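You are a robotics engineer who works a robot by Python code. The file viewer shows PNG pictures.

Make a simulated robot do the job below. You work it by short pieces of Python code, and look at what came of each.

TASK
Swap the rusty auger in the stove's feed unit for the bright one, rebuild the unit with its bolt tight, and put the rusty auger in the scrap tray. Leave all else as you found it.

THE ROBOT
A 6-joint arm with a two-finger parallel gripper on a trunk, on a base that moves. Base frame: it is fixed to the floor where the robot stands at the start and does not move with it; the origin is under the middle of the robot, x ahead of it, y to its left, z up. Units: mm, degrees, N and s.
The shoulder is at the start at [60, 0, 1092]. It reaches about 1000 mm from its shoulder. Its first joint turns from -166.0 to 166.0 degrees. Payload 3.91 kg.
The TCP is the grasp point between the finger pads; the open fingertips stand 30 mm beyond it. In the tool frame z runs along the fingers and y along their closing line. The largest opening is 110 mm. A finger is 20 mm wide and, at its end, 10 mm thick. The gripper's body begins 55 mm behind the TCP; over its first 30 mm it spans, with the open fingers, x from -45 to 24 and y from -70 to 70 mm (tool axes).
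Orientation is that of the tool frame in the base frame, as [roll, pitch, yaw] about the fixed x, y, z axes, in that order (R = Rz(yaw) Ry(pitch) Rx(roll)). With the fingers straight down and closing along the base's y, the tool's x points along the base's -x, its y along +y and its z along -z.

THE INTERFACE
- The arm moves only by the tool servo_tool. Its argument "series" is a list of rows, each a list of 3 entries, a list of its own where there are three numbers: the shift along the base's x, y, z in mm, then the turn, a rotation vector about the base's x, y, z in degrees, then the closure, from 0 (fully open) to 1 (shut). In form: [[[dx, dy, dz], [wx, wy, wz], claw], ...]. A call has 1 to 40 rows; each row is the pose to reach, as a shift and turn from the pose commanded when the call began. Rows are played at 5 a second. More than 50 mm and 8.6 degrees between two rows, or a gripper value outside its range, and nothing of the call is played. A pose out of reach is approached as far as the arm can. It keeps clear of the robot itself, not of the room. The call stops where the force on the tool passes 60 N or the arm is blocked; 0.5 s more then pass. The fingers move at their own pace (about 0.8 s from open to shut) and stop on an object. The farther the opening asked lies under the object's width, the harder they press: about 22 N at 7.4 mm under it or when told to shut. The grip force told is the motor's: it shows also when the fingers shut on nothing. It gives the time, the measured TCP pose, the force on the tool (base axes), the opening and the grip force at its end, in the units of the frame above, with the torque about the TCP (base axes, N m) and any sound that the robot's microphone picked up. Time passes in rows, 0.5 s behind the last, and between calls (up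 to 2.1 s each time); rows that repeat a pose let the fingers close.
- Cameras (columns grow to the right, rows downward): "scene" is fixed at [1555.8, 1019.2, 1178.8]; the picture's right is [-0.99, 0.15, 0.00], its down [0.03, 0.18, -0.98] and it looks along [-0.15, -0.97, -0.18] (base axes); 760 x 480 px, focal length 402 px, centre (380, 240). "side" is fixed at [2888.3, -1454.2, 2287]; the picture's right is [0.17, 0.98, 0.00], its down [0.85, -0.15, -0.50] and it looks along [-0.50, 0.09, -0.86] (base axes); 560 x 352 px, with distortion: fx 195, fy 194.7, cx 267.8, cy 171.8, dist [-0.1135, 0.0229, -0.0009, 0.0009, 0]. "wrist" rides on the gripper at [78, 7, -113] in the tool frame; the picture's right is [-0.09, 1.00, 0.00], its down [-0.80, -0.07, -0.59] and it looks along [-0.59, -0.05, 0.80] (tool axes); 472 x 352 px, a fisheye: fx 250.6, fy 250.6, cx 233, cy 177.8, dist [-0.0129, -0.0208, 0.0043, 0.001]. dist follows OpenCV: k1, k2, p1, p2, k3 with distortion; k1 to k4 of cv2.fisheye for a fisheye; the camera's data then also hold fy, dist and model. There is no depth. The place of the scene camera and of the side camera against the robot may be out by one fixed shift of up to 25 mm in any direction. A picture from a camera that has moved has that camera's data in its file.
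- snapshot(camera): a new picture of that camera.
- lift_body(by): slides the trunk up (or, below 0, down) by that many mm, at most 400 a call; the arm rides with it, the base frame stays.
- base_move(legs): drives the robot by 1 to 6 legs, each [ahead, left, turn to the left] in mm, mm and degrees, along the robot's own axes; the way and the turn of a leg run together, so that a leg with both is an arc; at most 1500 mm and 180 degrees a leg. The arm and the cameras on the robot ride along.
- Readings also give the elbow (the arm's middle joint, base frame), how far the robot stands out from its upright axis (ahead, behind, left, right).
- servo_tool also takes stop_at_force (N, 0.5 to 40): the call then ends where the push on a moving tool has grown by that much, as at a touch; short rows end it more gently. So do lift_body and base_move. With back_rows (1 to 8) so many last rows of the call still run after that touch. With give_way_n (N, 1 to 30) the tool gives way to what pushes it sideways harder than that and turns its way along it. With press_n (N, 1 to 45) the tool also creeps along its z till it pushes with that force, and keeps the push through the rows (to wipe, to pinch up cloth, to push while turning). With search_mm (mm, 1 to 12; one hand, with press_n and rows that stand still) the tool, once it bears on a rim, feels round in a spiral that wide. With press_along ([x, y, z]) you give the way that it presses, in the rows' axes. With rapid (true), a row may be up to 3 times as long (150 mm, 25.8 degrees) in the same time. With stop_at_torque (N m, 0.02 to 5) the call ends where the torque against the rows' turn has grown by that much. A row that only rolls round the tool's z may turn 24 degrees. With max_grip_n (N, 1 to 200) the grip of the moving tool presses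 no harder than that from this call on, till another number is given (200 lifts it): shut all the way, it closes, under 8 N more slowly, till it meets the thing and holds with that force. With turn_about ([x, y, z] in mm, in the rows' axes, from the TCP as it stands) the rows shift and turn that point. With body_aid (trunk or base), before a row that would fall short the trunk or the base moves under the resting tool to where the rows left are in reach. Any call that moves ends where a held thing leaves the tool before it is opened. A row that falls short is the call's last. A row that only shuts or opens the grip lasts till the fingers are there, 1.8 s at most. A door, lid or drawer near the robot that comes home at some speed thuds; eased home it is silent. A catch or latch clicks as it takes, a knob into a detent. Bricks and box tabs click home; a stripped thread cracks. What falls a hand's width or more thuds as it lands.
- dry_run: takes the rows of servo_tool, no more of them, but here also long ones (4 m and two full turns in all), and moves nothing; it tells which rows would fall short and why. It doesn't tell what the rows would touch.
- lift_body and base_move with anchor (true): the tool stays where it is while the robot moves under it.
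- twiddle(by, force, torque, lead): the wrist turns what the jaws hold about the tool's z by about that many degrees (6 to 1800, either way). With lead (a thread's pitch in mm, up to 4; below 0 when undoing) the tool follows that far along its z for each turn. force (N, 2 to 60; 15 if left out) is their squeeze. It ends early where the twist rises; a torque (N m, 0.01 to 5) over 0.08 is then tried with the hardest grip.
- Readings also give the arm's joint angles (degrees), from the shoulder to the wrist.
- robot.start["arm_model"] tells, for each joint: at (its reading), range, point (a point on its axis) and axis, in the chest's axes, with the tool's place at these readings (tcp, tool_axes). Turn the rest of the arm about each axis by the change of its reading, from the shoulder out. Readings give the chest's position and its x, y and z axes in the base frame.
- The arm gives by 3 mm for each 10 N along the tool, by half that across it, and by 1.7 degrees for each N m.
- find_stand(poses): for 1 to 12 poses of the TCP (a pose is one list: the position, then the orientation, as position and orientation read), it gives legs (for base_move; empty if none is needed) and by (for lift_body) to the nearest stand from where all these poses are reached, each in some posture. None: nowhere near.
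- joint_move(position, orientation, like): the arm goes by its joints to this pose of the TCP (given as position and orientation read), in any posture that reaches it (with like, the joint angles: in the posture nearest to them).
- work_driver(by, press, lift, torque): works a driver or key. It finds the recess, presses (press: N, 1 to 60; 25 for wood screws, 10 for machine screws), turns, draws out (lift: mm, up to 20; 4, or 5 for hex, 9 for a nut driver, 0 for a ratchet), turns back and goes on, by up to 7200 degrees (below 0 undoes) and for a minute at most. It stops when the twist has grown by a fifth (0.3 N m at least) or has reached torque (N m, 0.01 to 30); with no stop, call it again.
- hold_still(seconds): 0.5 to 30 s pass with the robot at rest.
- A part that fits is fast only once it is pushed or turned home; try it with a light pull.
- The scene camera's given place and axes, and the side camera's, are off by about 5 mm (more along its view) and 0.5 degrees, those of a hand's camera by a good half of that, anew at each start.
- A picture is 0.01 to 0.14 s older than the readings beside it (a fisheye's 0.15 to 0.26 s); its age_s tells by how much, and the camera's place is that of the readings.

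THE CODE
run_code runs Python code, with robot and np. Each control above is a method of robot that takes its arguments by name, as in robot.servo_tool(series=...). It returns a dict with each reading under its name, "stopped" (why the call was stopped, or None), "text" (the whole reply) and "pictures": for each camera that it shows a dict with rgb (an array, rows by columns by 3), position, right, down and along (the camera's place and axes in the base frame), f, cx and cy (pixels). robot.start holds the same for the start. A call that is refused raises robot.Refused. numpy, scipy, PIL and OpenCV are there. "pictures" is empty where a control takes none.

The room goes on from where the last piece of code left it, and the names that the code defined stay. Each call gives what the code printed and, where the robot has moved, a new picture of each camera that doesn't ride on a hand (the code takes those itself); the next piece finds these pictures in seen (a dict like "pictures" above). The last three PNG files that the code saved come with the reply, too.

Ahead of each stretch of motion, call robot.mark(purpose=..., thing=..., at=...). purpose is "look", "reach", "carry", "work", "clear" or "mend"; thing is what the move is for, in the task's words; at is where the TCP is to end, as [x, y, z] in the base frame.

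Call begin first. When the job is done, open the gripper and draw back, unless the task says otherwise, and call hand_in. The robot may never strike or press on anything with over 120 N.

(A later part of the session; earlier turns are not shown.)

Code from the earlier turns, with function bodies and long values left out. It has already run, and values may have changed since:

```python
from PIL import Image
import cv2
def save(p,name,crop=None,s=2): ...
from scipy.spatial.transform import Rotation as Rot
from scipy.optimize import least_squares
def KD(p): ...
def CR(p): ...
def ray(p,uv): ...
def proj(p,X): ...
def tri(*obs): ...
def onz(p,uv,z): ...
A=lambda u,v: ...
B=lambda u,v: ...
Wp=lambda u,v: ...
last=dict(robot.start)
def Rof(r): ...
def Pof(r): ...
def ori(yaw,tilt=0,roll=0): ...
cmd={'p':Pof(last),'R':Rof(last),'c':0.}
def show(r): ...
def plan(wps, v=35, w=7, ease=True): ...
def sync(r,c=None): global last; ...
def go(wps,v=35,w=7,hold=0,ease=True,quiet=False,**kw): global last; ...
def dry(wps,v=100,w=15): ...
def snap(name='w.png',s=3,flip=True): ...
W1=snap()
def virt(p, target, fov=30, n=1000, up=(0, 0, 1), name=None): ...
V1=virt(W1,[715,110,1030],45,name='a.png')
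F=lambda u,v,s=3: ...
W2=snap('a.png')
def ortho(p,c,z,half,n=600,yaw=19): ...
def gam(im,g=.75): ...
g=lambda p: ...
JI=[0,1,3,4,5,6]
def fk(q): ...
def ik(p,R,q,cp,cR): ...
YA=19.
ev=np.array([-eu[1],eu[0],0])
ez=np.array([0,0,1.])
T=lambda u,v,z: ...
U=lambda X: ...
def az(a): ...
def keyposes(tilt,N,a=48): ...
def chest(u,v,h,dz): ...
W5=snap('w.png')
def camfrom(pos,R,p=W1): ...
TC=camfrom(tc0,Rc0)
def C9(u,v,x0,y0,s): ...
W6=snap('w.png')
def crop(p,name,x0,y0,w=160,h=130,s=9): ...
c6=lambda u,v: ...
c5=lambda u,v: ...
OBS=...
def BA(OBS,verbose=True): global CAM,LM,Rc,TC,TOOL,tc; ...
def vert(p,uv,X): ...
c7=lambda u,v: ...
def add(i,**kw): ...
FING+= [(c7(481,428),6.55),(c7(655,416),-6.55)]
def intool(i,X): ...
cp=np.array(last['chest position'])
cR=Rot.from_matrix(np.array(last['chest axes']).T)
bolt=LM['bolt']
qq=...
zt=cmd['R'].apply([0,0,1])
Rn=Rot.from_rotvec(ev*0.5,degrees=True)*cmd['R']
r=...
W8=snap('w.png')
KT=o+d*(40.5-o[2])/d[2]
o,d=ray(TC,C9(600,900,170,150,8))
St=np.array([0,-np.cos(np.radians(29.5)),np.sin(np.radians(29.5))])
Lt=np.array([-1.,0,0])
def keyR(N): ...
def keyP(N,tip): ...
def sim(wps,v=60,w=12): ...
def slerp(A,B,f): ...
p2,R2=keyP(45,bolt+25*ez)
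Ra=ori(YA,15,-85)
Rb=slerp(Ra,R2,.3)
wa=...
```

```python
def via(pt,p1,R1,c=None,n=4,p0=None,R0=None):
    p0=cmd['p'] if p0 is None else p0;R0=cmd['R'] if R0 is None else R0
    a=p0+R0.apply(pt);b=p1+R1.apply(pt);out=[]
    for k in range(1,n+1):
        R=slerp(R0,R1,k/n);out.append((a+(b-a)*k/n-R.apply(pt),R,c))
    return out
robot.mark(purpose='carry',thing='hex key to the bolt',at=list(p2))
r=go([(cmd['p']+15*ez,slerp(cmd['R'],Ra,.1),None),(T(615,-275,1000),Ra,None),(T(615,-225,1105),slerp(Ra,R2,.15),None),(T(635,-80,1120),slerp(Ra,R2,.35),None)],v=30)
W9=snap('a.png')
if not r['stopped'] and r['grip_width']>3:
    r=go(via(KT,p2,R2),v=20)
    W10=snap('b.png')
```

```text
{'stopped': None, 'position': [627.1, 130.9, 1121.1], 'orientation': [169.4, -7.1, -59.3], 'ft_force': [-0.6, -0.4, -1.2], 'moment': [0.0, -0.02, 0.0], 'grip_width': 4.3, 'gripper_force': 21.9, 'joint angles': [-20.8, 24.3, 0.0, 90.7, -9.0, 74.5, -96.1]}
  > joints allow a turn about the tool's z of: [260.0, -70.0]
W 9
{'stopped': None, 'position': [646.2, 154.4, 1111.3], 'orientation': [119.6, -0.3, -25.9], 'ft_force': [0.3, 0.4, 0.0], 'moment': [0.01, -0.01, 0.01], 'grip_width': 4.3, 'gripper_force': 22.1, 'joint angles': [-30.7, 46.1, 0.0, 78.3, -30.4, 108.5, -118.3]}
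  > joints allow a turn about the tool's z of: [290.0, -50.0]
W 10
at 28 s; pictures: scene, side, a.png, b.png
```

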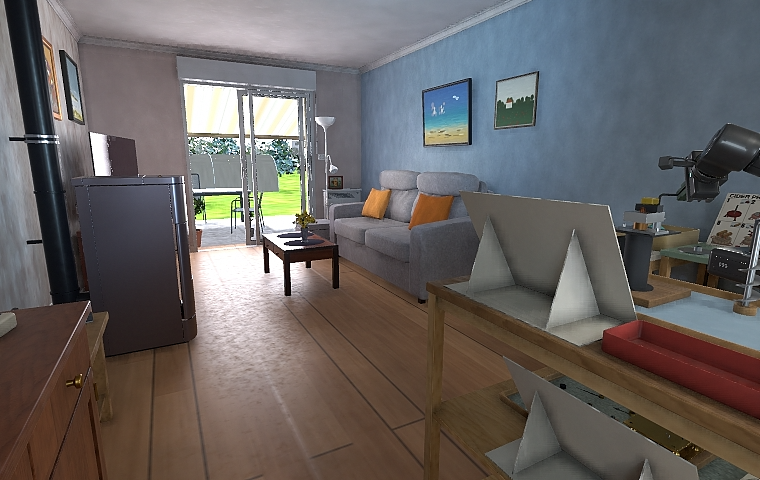

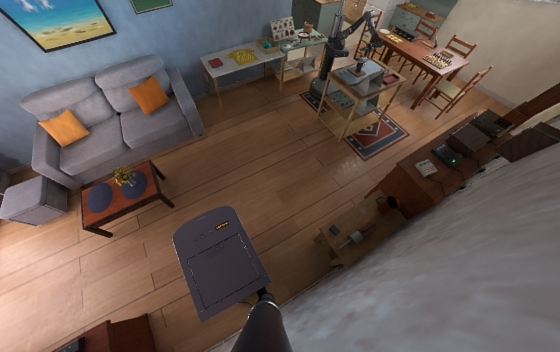

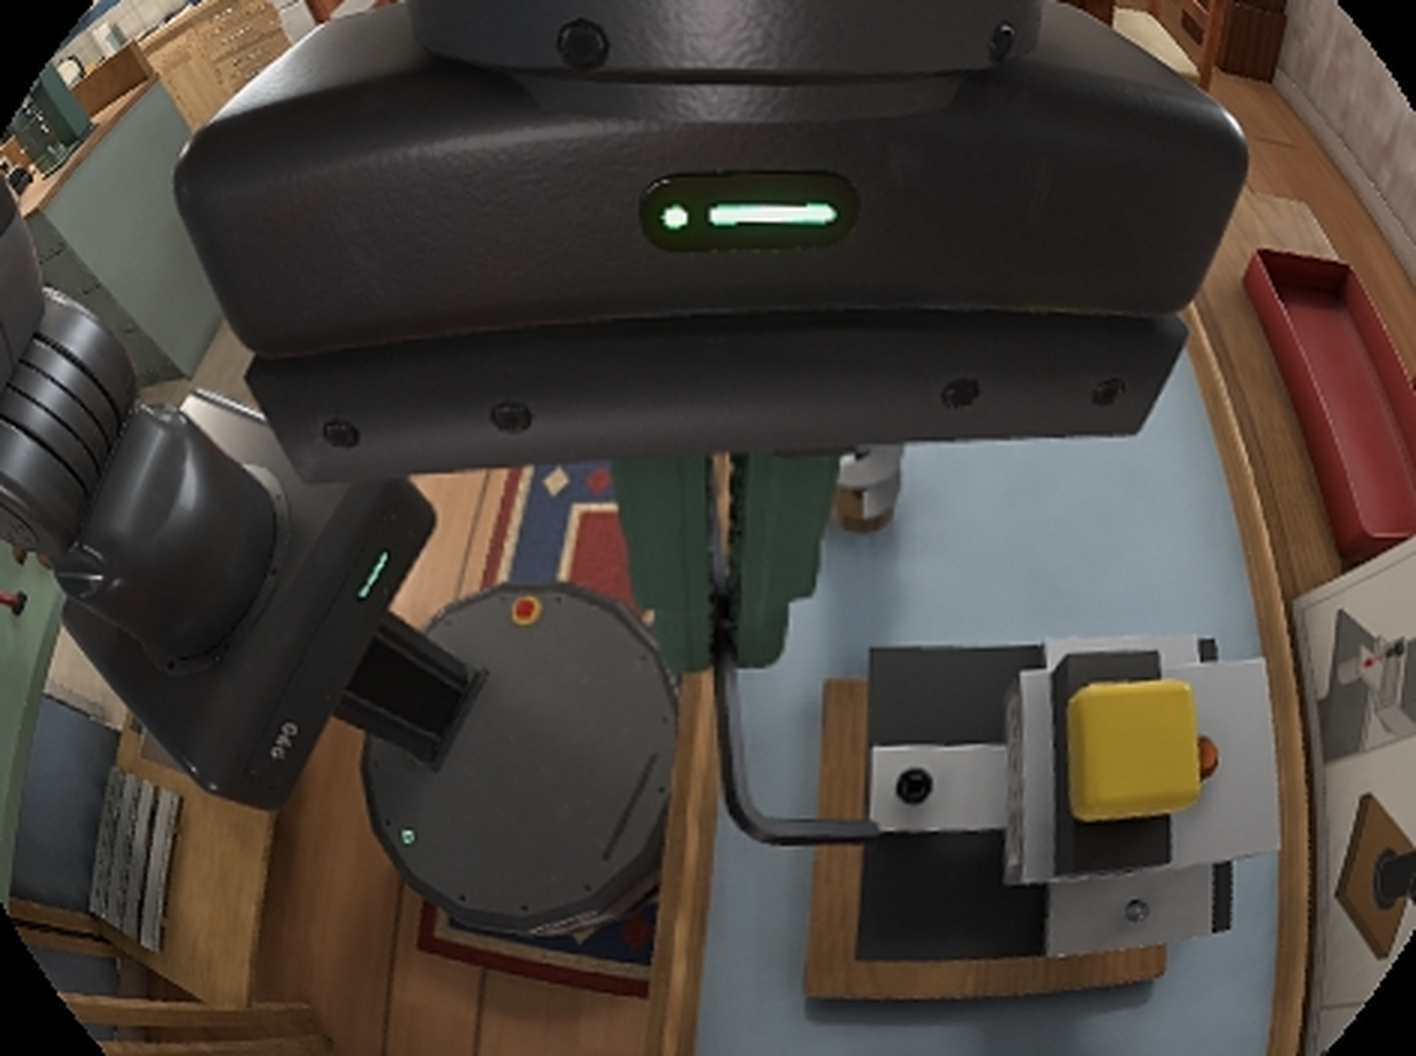

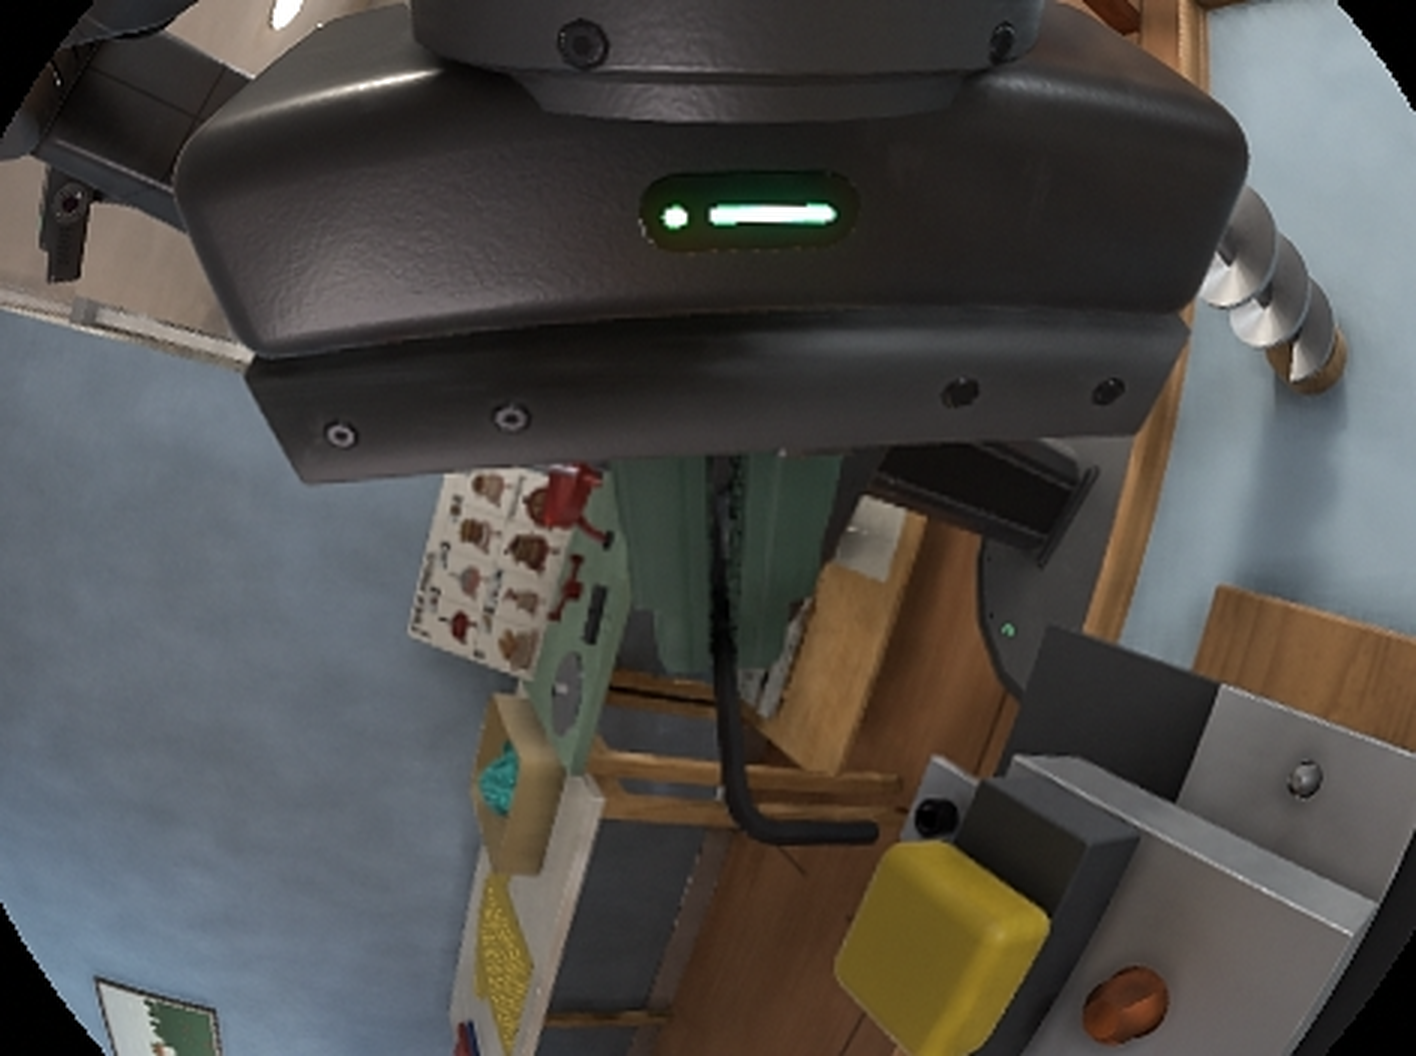

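```python
def stack(p,n=8):
    a=[p['rgb'].astype(np.float32)]+[robot.snapshot(camera='wrist')['pictures']['wrist']['rgb'].astype(np.float32) for _ in range(n)]
    p['rgb']=np.mean(a,0).round().astype(np.uint8)
stack(W10)
crop(W9,'a.png',260,200,180,140,8); crop(W10,'b.png',262,190,210,162,7)
def cg(p,x,y,h=14,s=25,g=.45):
    im=p['rgb'][::-1,::-1][y-h:y+h,x-h:x+h]; return cv2.resize(gam(im,g),None,fx=s,fy=s,interpolation=cv2.INTER_CUBIC)
Image.fromarray(np.hstack([cg(W9,304,262),cg(W10,311,272)])).save('c.png')
```

```text
at 28 s; pictures: a.png, b.png, c.png
```

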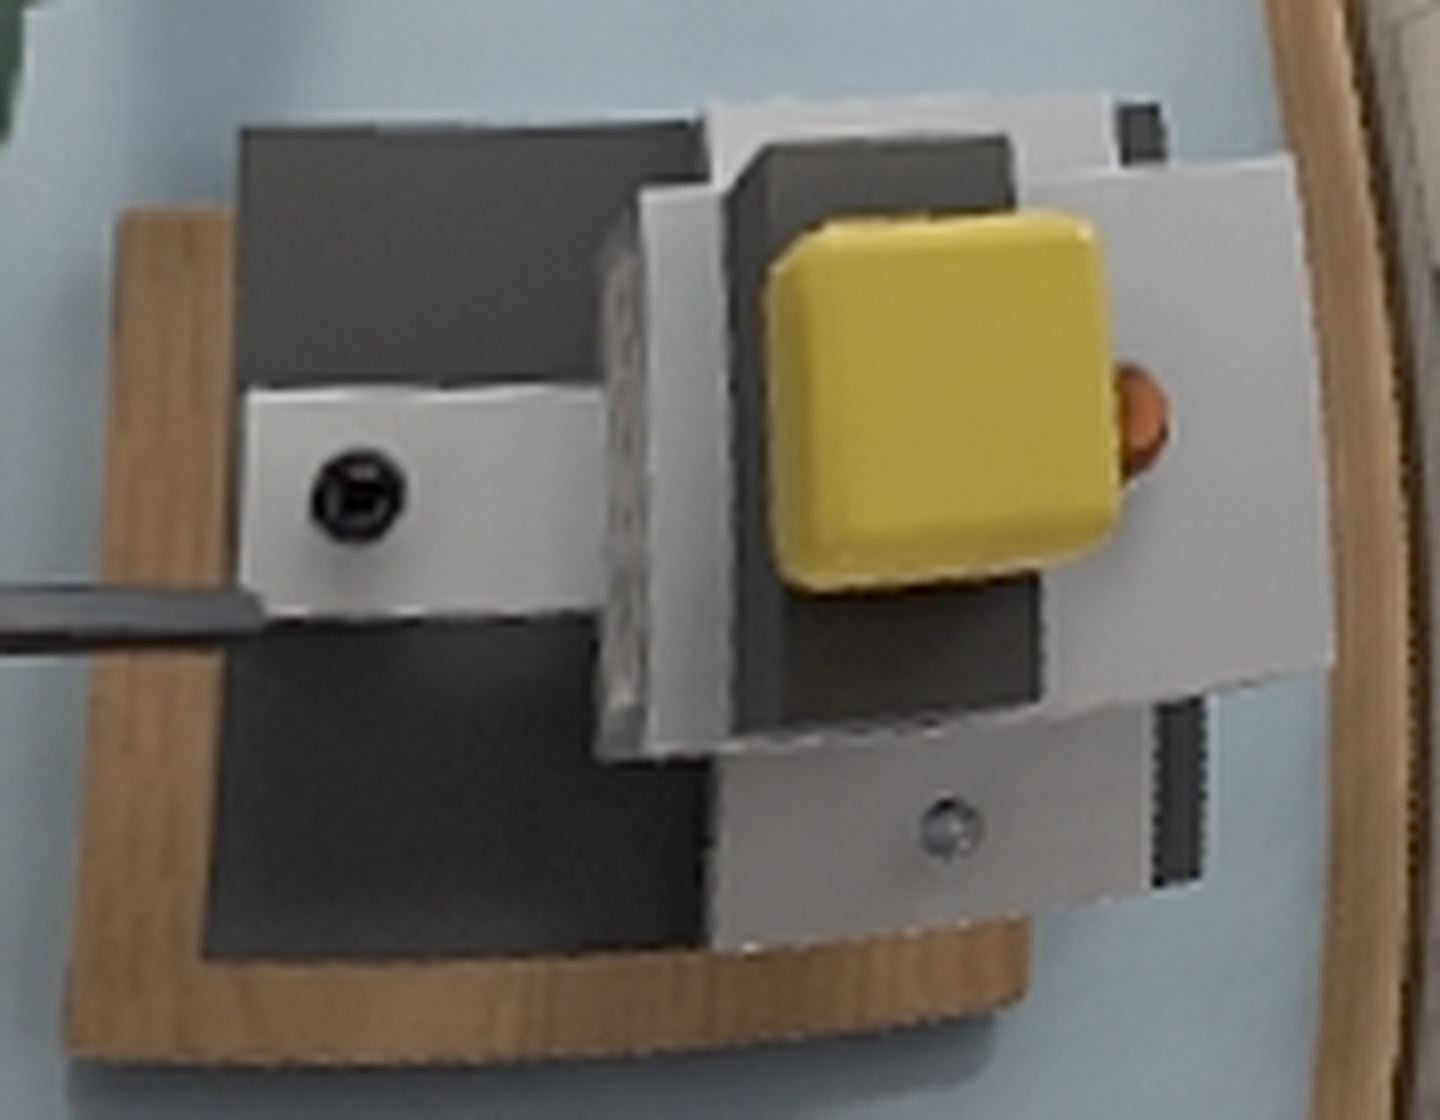

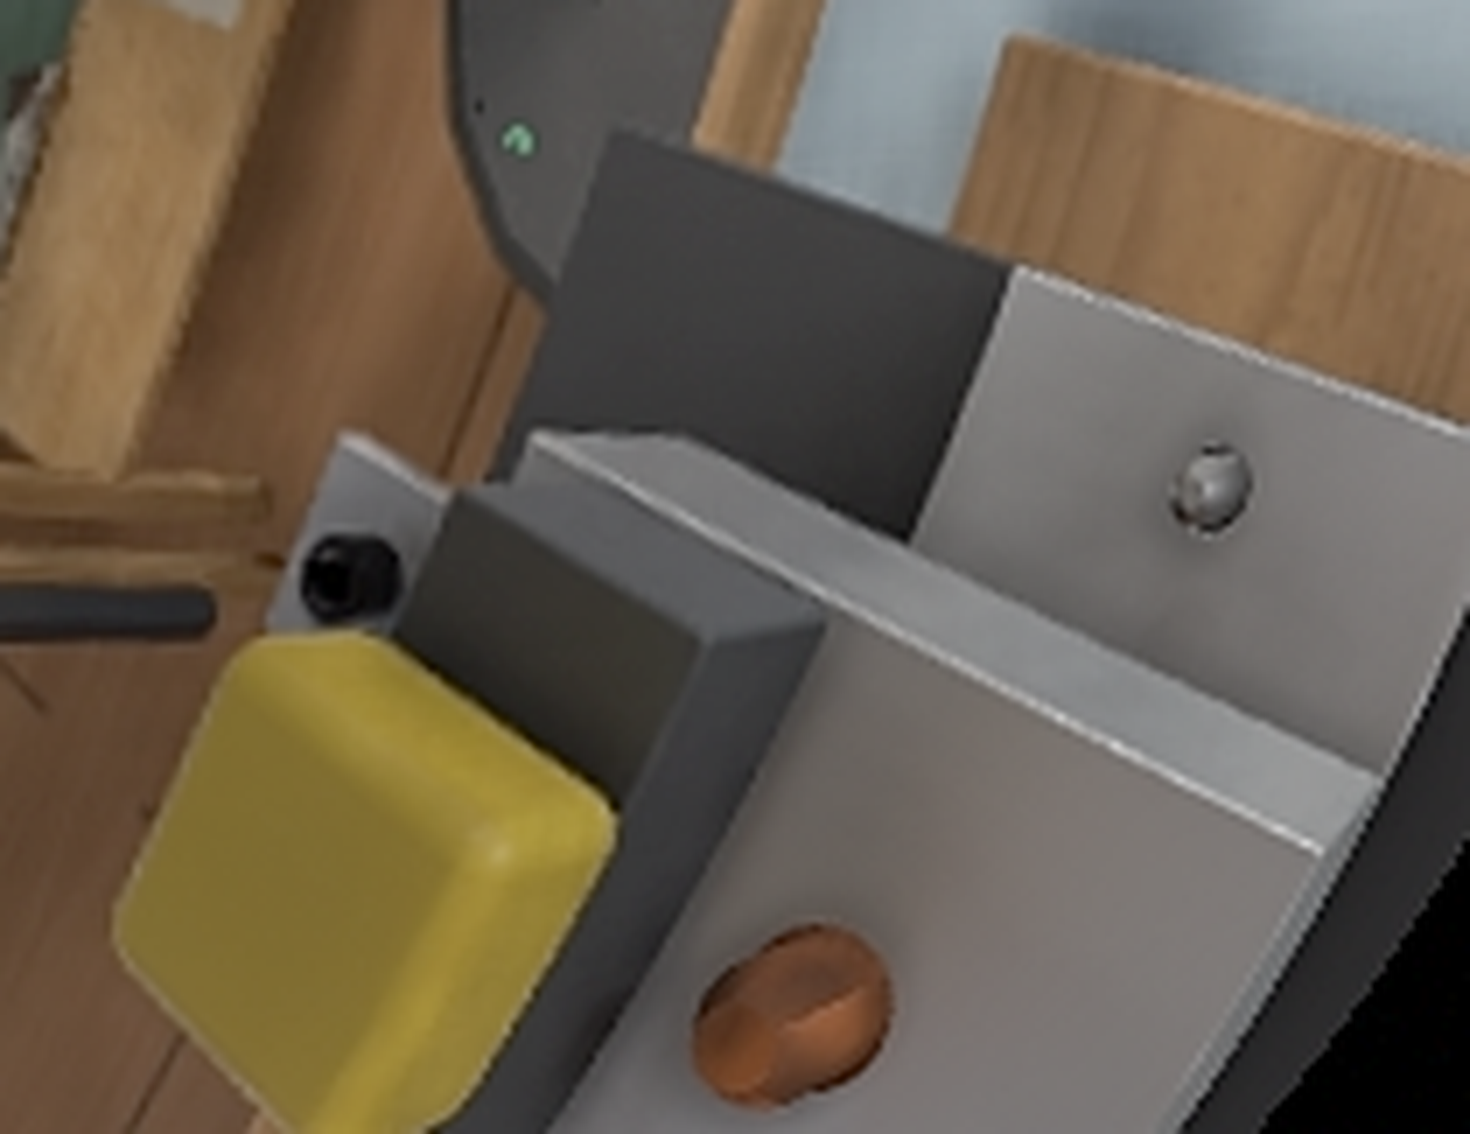

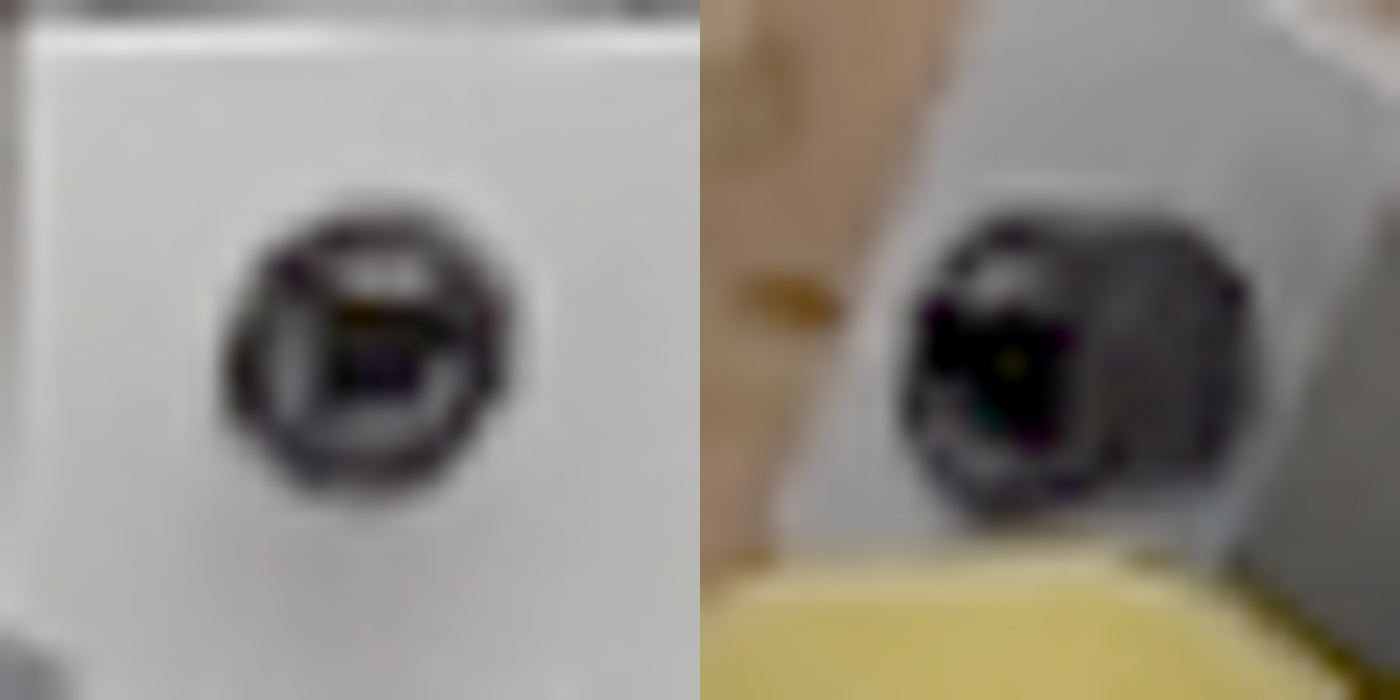

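```python
c9=lambda u,v:C9(u,v,260,200,8); c10=lambda u,v:C9(u,v,262,190,7)
OBS['bolt']=[];OBS['plNR']=[]
add(9,bolt=C9(368,353,290,248,25),lugNL=c9(245,390),plNL=c9(238,127),plNR=c9(202,959),bpNL=c9(707,103),gbNL=c9(641,191),gbFL=c9(1292,155),stNL=c9(768,144),stFL=c9(1009,135),bNL=c9(118,211),bNR=c9(67,1055),bFR=c9(1027,1001),pinR=c9(955,830),gbNR=c9(645,755),stNR=c9(778,729),bpNR=c9(718,952),gbFR=c9(1333,660))
add(10,bolt=C9(1008-700,372,297,258,25),lugNL=c10(343,430),plNL=c10(614,128),bpNL=c10(1017,267),gbNL=c10(532,435),gbFL=c10(1322,853),stNL=c10(460,488),stFL=c10(709,640),bNL=c10(1007,36))
add(3,gbFR=F(131,59),bpNR=F(139,262),plNR=F(49,464))
def v2w(V,uv,W):
    o,d=ray(V,uv);return tuple(proj(W,o+d*300)[0])
add(1,stNL=v2w(V1,(330,338),W1),stFL=v2w(V1,(343,296),W1),bolt=v2w(V1,(421,525),W1))
BA(OBS)
tip=TOOL[10][0]+TOOL[10][1].apply(KT);print('tip',U(tip),'S',U(TOOL[10][1].apply(St)))
print('tip px',proj(TC,KT),c10(207,612))
print('shaft',U(onz(CAM[10],c10(738,1057),1072)),U(onz(CAM[9],c9(1130,415),1072)),U(onz(CAM[10],c10(1198,492),LM['pinR'][2])))
```

```text
code14:47: RuntimeWarning: invalid value encountered in sqrt
  print('handeye',s.x[:7],'sd',np.sqrt(np.diag(np.linalg.inv(s.jac.T@s.jac)))[:7],'cost',s.cost)
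handeye [ 3.7   0.23 -5.5   0.04 -0.27 -0.32  1.98] sd [0.63 0.42 0.87 0.1  0.11 0.13 0.62] cost 58.23991786844964
0 [ 0.17 -0.17  0.04  0.02  0.01 -0.08]
1 [ 0.22 -0.45  0.5  -0.06 -0.01 -0.  ]
2 [-0.57 -0.79 -0.6   0.03  0.06  0.08]
3 [-0.86  0.38  0.66 -0.01 -0.05  0.04]
5 [ 0.87  0.64  0.17  0.   -0.06  0.04]
6 [ 0.61 -0.31 -0.87 -0.02  0.04 -0.03]
7 [-2.21  0.18  1.53  0.04 -0.05 -0.06]
9 [-0.14 -0.27 -0.3   0.01  0.01  0.01]
10 [ 1.17  0.83 -0.85  0.02  0.    0.01]
ktip [ 654.43 -244.32  858.95] [0.4, 0.1, 0.3, 0.3, 0.4]
kshort [ 687.91 -335.84  859.6 ] [0.4, 0.5, 0.7, 0.4, 0.7]
kmark [ 654.82 -291.51  861.48] [0.0, 0.2, 0.3, 0.3]
rR_nl [ 636.64 -331.14  853.47] [0.5, 0.4, 0.3, 0.3]
rR_nr [ 635.51 -339.4   856.28] [0.1, 0.2, 0.2, 0.1]
rR_fl [ 704.3  -331.35  856.42] [0.2, 0.3, 0.2, 0.6]
rR_fr [ 703.38 -338.42  857.58] [0.3, 0.3, 0.2, 0.3]
rL_fr [ 702.83 -270.77  857.85] [0.3, 0.1, 0.1, 0.2]
bNR [ 644.98 -197.19  862.86] [1.0, 0.7, 0.2]
bNL [643.26 -30.6  864.97] [1.0, 0.2, 0.3, 0.4, 0.3, 0.0]
bFR [ 831.42 -195.01  862.72] [0.1, 0.4, 0.2, 0.5, 0.7]
pinR [ 752.52 -151.87 1022.11] [0.6, 0.5, 0.4, 1.1]
matNR [ 592.77 -394.96  848.82] [1.2, 0.3, 0.6]
matFR [ 912.9  -394.54  847.42] [0.2, 0.2, 0.3, 0.2]
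plNL [ 664.88  -62.08 1009.35] [0.7, 0.4, 0.1, 0.5, 0.3]
plNR [ 666.54 -164.53 1006.16] [0.6, 0.4]
bolt [ 677.83 -112.68 1044.21] [0.3, 0.1, 0.4]
holder [842.16 254.87 870.17] [0.5, 0.6]
augtop [ 664.62   88.43 1046.93] [0.2, 0.2]
lugNL [ 666.14 -100.63 1038.24] [0.1, 0.1]
bpNL [ 723.51  -60.59 1015.86] [0.1, 0.1]
gbNL [ 704.88  -84.77 1058.5 ] [0.0, 0.0]
gbFL [ 781.61  -83.86 1058.88] [0.1, 0.0]
stNL [ 713.23  -85.89 1075.84] [0.3, 0.2, 0.5]
stFL [ 738.01  -85.65 1076.09] [0.2, 0.1, 0.5]
gbNR [ 784.79 -136.41  705.56] [0.0]
stNR [  7322.77    310.45 -21357.8 ] [0.0]
bpNR [ 725.04 -163.66 1014.26] [0.4, 0.3]
gbFR [ 783.22 -138.57 1057.23] [0.2, 0.2]
tip [ 681.78 -112.97 1064.65] S [ 0. -0. -1.]
tip px [[180.35  75.1 ]] (179.8571428571429, 74.0)
shaft [ 753.89 -110.6  1072.  ] [ 750.78 -112.43 1072.  ] [ 751.85  -72.05 1022.11]
at 28 s; pictures: none, as the robot has not moved
```

```python
def tiles(lst,name,h=12,s=20,g=.7,cols=3):
    ims=[cg(p,x,y,h,s,g) for p,x,y in lst]
    while len(ims)%cols: ims.append(ims[0]*0)
    Image.fromarray(np.vstack([np.hstack(ims[i:i+cols]) for i in range(0,len(ims),cols)])).save(name)
tiles([(W1,155,222),(W5,186,222),(W6,213,220),(W2,324,210),(W5,294,213),(W6,267,217)],'a.png')
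virt(seen['scene'],bolt+[0,0,40],10,name='b.png');
```

```text
at 28 s; pictures: a.png, b.png
```

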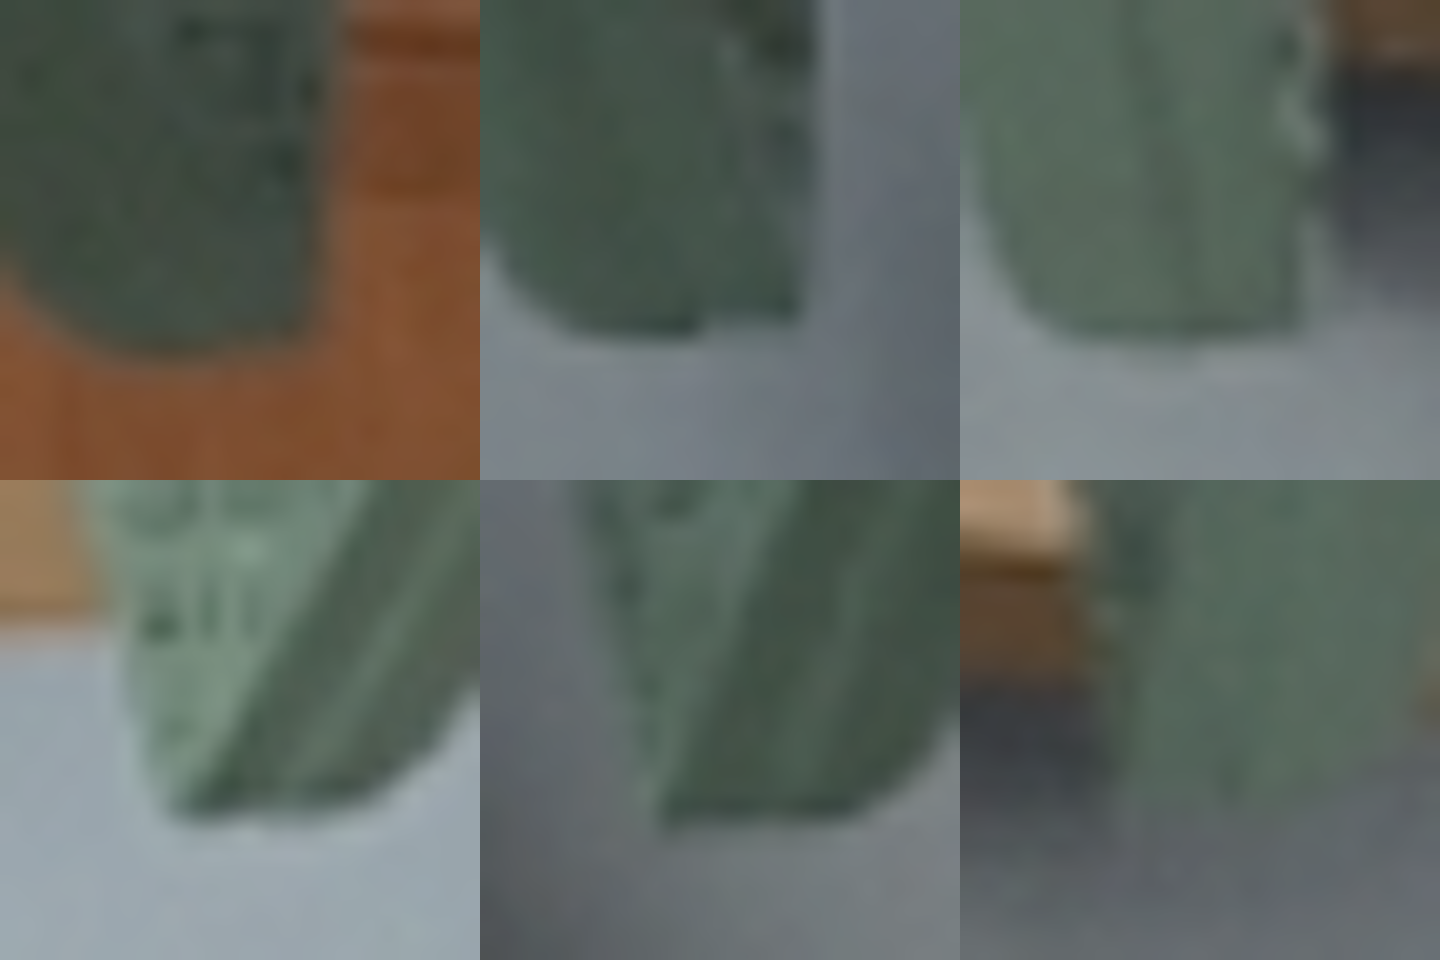

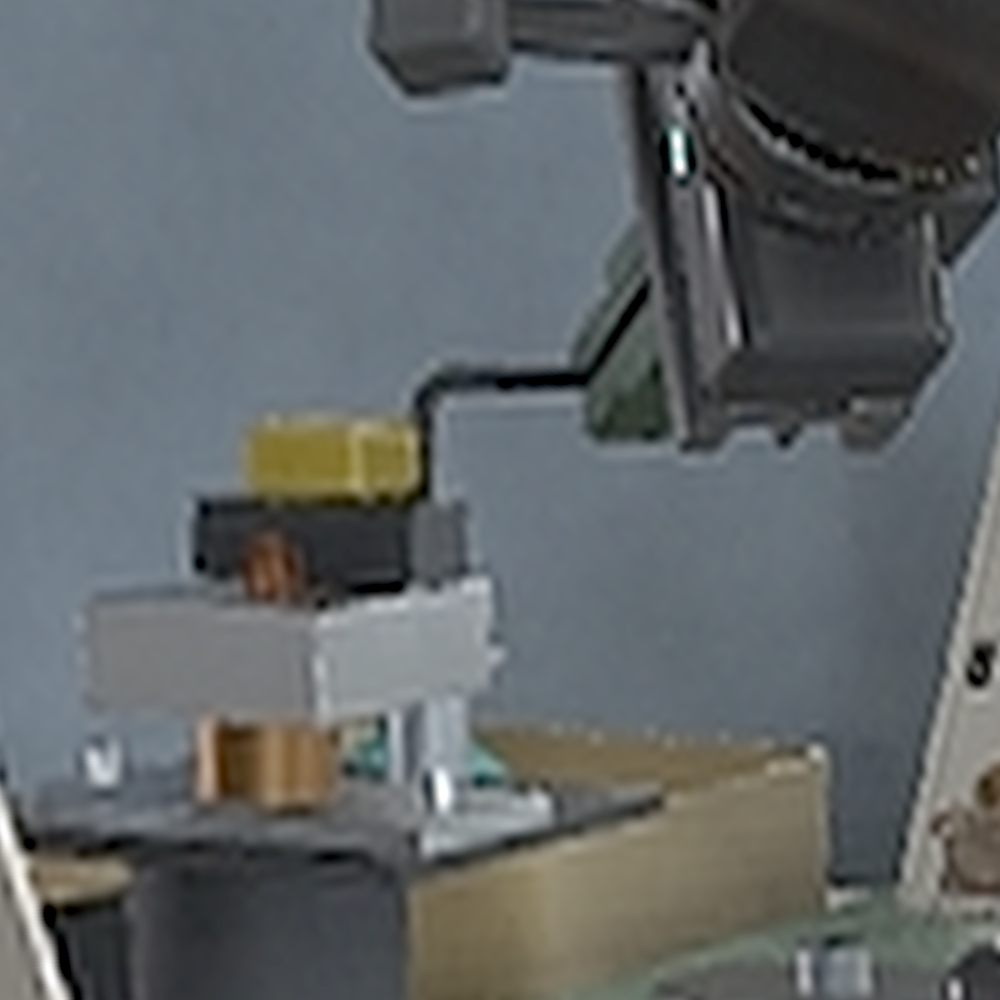

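```python
tl=lambda u,v,x,y,h=12,s=20:C9(u%(2*h*s),v%(2*h*s),x-h,y-h,s)
FING=[(tl(322,345,155,222),55.2),(tl(806,326,186,222),32.95),(tl(1308,338,213,220),14),(tl(168,824,324,210),-55.2),(tl(657,830,294,213),-32.95),(tl(1118,820,267,217),-14),(c7(481,428),6.55),(c7(655,416),-6.55)]
for sg in (1,-1):
    ff=[(uv,y) for uv,y in FING if y*sg>0]
    s=least_squares(lambda x:(proj(TC,[[x[0],y+x[1],x[2]] for _,y in ff])-[uv for uv,_ in ff]).ravel(),[8,0,30]);print(s.x,s.fun)
for n in ['gbNR','stNR']: OBS.pop(n)
c8=lambda u,v:C9(u,v,170,150,8)
add(8,rR_nl=c8(343,960),rR_nr=c8(347,1063),rR_fl=c8(1082,972),rR_fr=c8(1098,1050),rL_fr=c8(955,374),bFR=F(1068,481),matFR=F(1258,925),kshort=c8(978,1021))
FING0=list(FING); FING=[(uv,y+.35*np.sign(y)) for uv,y in FING0]
BA(OBS,False)
for n in ['ktip','kshort','kmark']: print(n,U(LM[n]),intool(8,LM[n]))
print('corner',U(TOOL[8][0]+TOOL[8][1].apply([0,16.3,30])),'mat',U(vert(CAM[7],c7(885,287),LM['rL_fr'])))
print('bolt',U(LM['bolt']),intool(10,LM['bolt']))
```

```text
[ 9.34  0.7  32.68] [ 0.21 -0.12 -0.28  0.14 -0.26  0.3   0.34 -0.32]
[ 9.69 -0.97 32.11] [-0.25 -0.17  0.43 -0.24 -0.13  0.65 -0.06 -0.25]
handeye [ 3.6   0.35 -6.81  0.05 -0.29 -0.32  1.36] sd [0.6  0.39 0.53 0.1  0.11 0.12 0.5 ] cost 56.38327545524709
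ktip [ 654.49 -244.27  860.04] [-43.29   1.07  22.76]
kshort [ 688.3  -336.07  860.56] [ 48.43 -29.33  38.11]
kmark [ 654.92 -291.52  862.49] [ 3.95 -0.67 20.69]
corner [ 644.4  -287.48  846.26] mat [ 703.33 -271.3   847.28]
bolt [ 678.06 -112.25 1044.93] [ 44.41 -45.95  51.88]
at 28 s; pictures: none, as the robot has not moved
```

```python
o,d=ray(TC,c10(207,612)); KT=o+d*(38.7-o[2])/d[2]; print(KT)
bolt=LM['bolt'].copy()
dl=bolt-(TOOL[10][0]+TOOL[10][1].apply(KT));print(U(dl))
robot.mark(purpose='carry',thing='hex key into the bolt',at=list(cmd['p']+dl))
r=go([(cmd['p']+dl+5*ez,None,None)],v=10,quiet=True)
r=go([(cmd['p']-10*ez,None,None)],v=1.2,ease=False,stop_at_force=3)
W11=snap('w.png');stack(W11,5)
print('tip',U(Pof(r)+Rof(r).apply(KT)))
Image.fromarray(np.hstack([cg(W10,303,275,22,16),cg(W11,296,277,22,16)])).save('a.png')
```

```text
[ 48.48 -29.46  38.7 ]
[ -5.16   0.45 -20.87]
{'stopped': "stopped in row 9: the force on the tool changed by as much as was asked; the commanded pose now lies on the row's line, as far along as the tool got", 'position': [642.4, 153.4, 1089.3], 'orientation': [119.6, -0.3, -25.9], 'ft_force': [0.8, -0.7, 0.1], 'moment': [0.03, 0.0, -0.02], 'grip_width': 4.3, 'gripper_force': 22.1, 'joint angles': [-30.9, 47.5, 0.0, 80.0, -29.7, 105.9, -116.5]}
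  > joints allow a turn about the tool's z of: [290.0, -50.0]
  > stopped in row 9: the force on the tool changed by as much as was asked; the commanded pose now lies on the row's line, as far along as the tool got
W 11
tip [ 678.37 -112.01 1044.83]
at 31 s; pictures: scene, side, w.png, a.png
```

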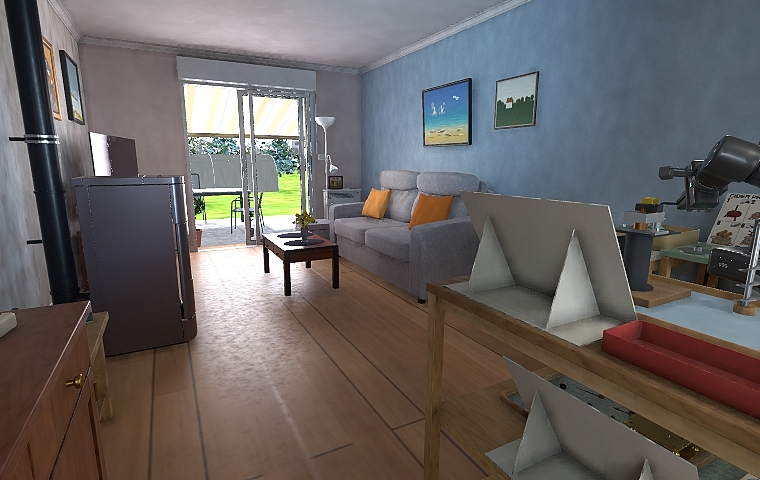

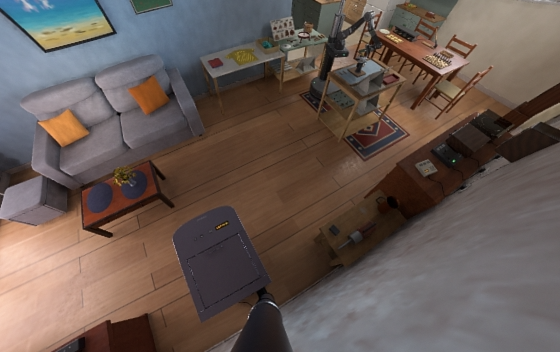

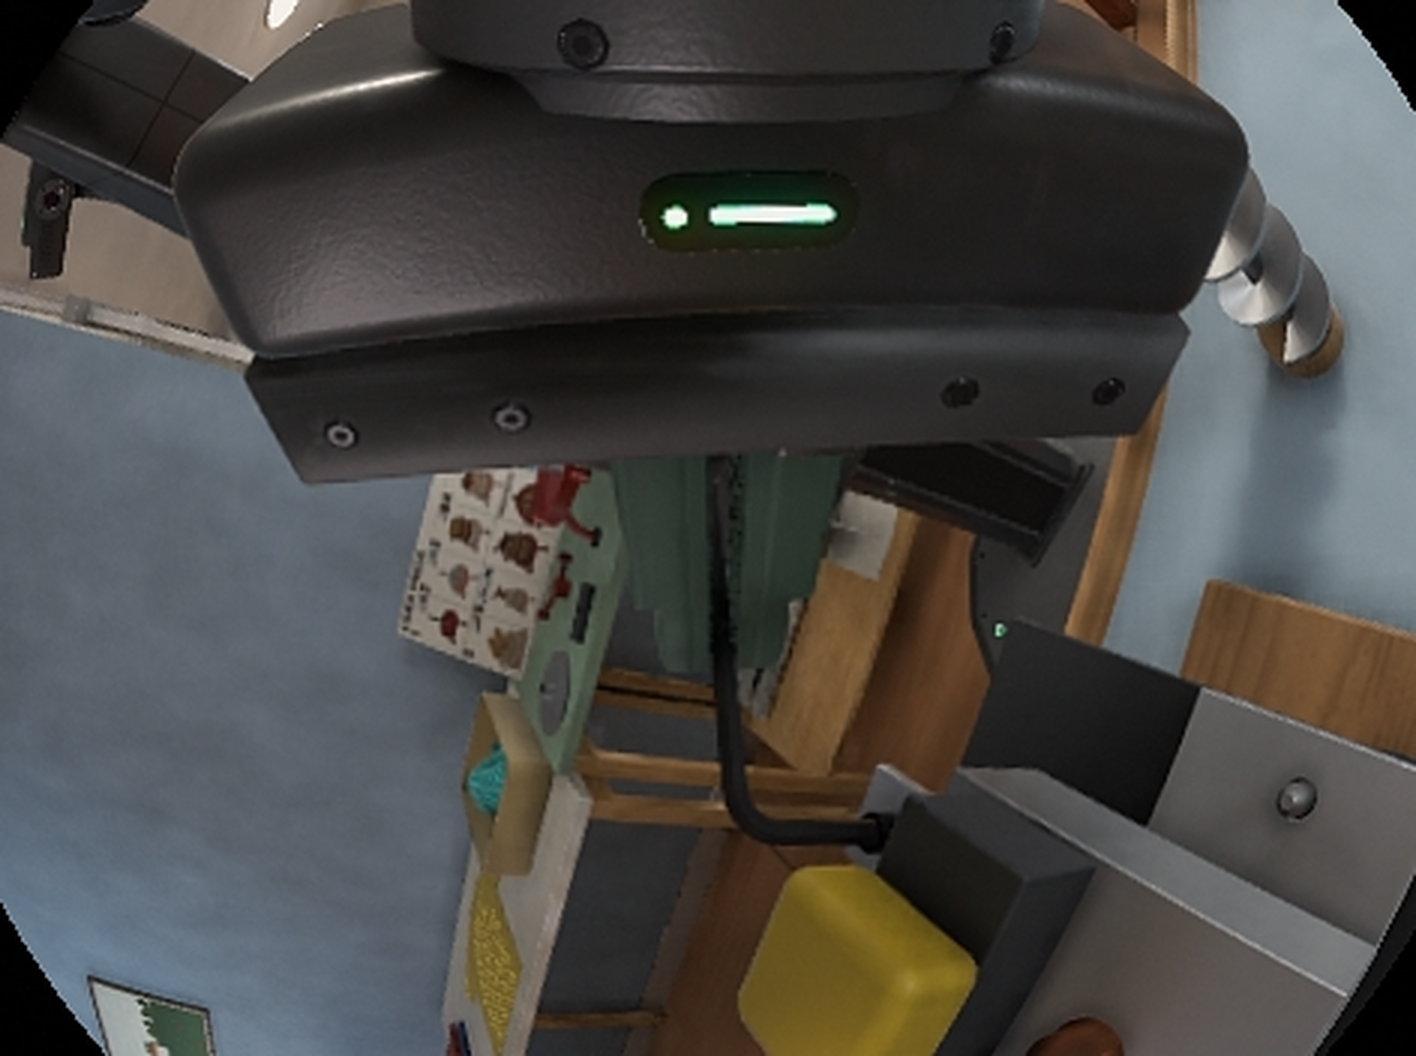

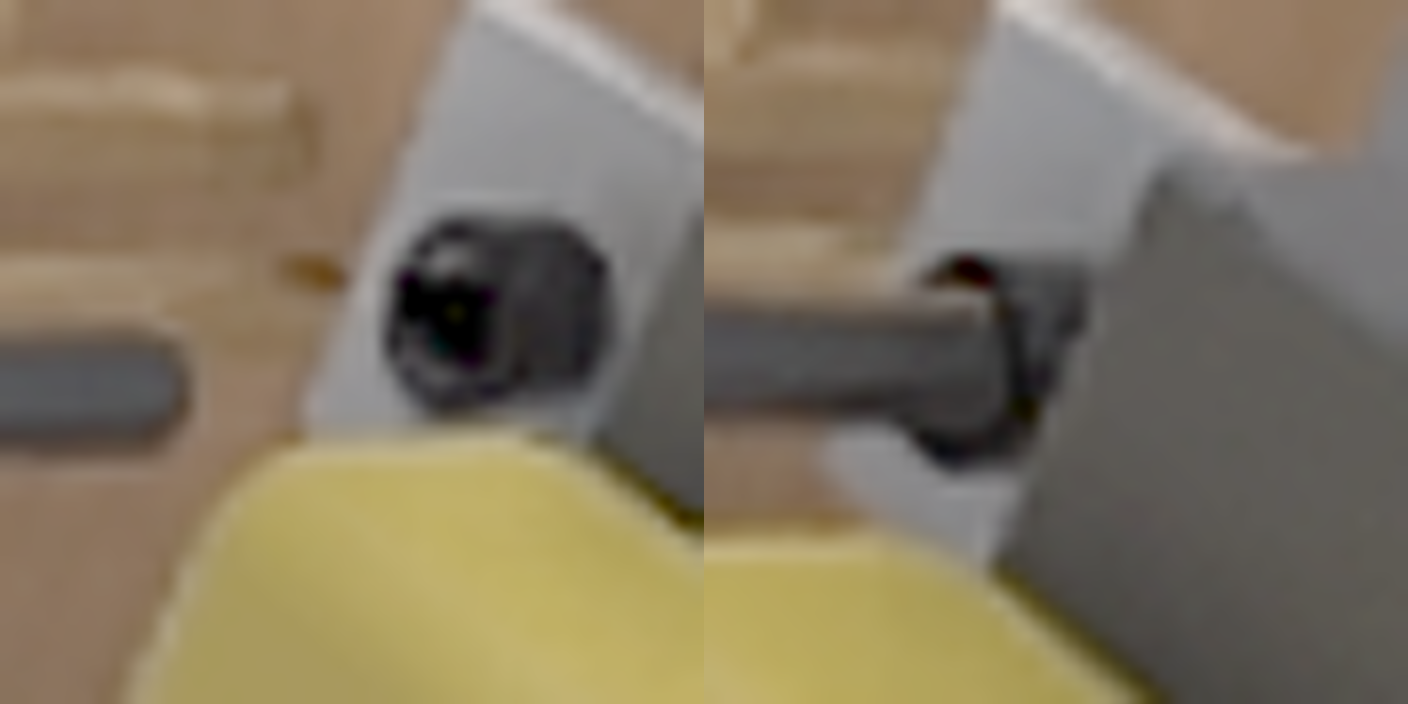

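```python
def keyinfo(r):
    R=Rof(r);t=Pof(r)+R.apply(KT);Fv=np.array(r.get('mean force',r['ft_force']));M=np.array(r['moment'])+np.cross((Pof(r)-t)/1000,Fv)
    n=U(R.apply(np.cross(St,Lt)));N=np.degrees(np.arctan2(n[1],n[0]))
    B=np.array([az(N),az(N+90),ez])
    print('N %.1f'%N,'tip',U(t),'F(N,L,z)',B@Fv,'M@tip',B@M,'w',r['grip_width'],r['stopped'])
def kturn(deg,step=3,hold=0,dp=(0,0,0),**kw):
    n=int(np.ceil(abs(deg)/step));rows=[[[float(x*k/n) for x in dp],[0,0,deg*k/n],1] for k in range(1,n+1)];rows+=[rows[-1]]*hold
    r=robot.servo_tool(series=rows,turn_about=[float(x) for x in cmd['R'].apply(KT)],**kw);sync(r);show(r);keyinfo(r);return r
robot.mark(purpose='work',thing='loosen the bolt with the hex key',at=list(keyP(110,bolt-3*ez)[0]))
r=kturn(25,hold=2,press_n=3,press_along=[0,0,-1])
W12=snap('w.png');stack(W12,5)
Image.fromarray(np.hstack([cg(W11,296,277,22,16),cg(W12,296,277,22,16)])).save('a.png')
```

```text
{'stopped': None, 'position': [629.4, 135.2, 1088.7], 'orientation': [119.7, -0.3, -0.7], 'ft_force': [3.0, 0.2, 2.5], 'moment': [-0.07, -0.17, 0.05], 'grip_width': 4.3, 'gripper_force': 22.1, 'joint angles': [-35.0, 40.0, 0.0, 97.3, -45.0, 88.6, -123.0]}
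  > mean force: [2.42, -0.34, 1.41]
  > joints allow a turn about the tool's z of: [290.0, -40.0]
N 70.3 tip [ 678.57 -111.41 1044.19] F(N,L,z) [-0.31 -2.42  1.41] M@tip [0.01 0.03 0.02] w 4.3 None
W 12
at 34 s; pictures: scene, side, w.png, a.png
```

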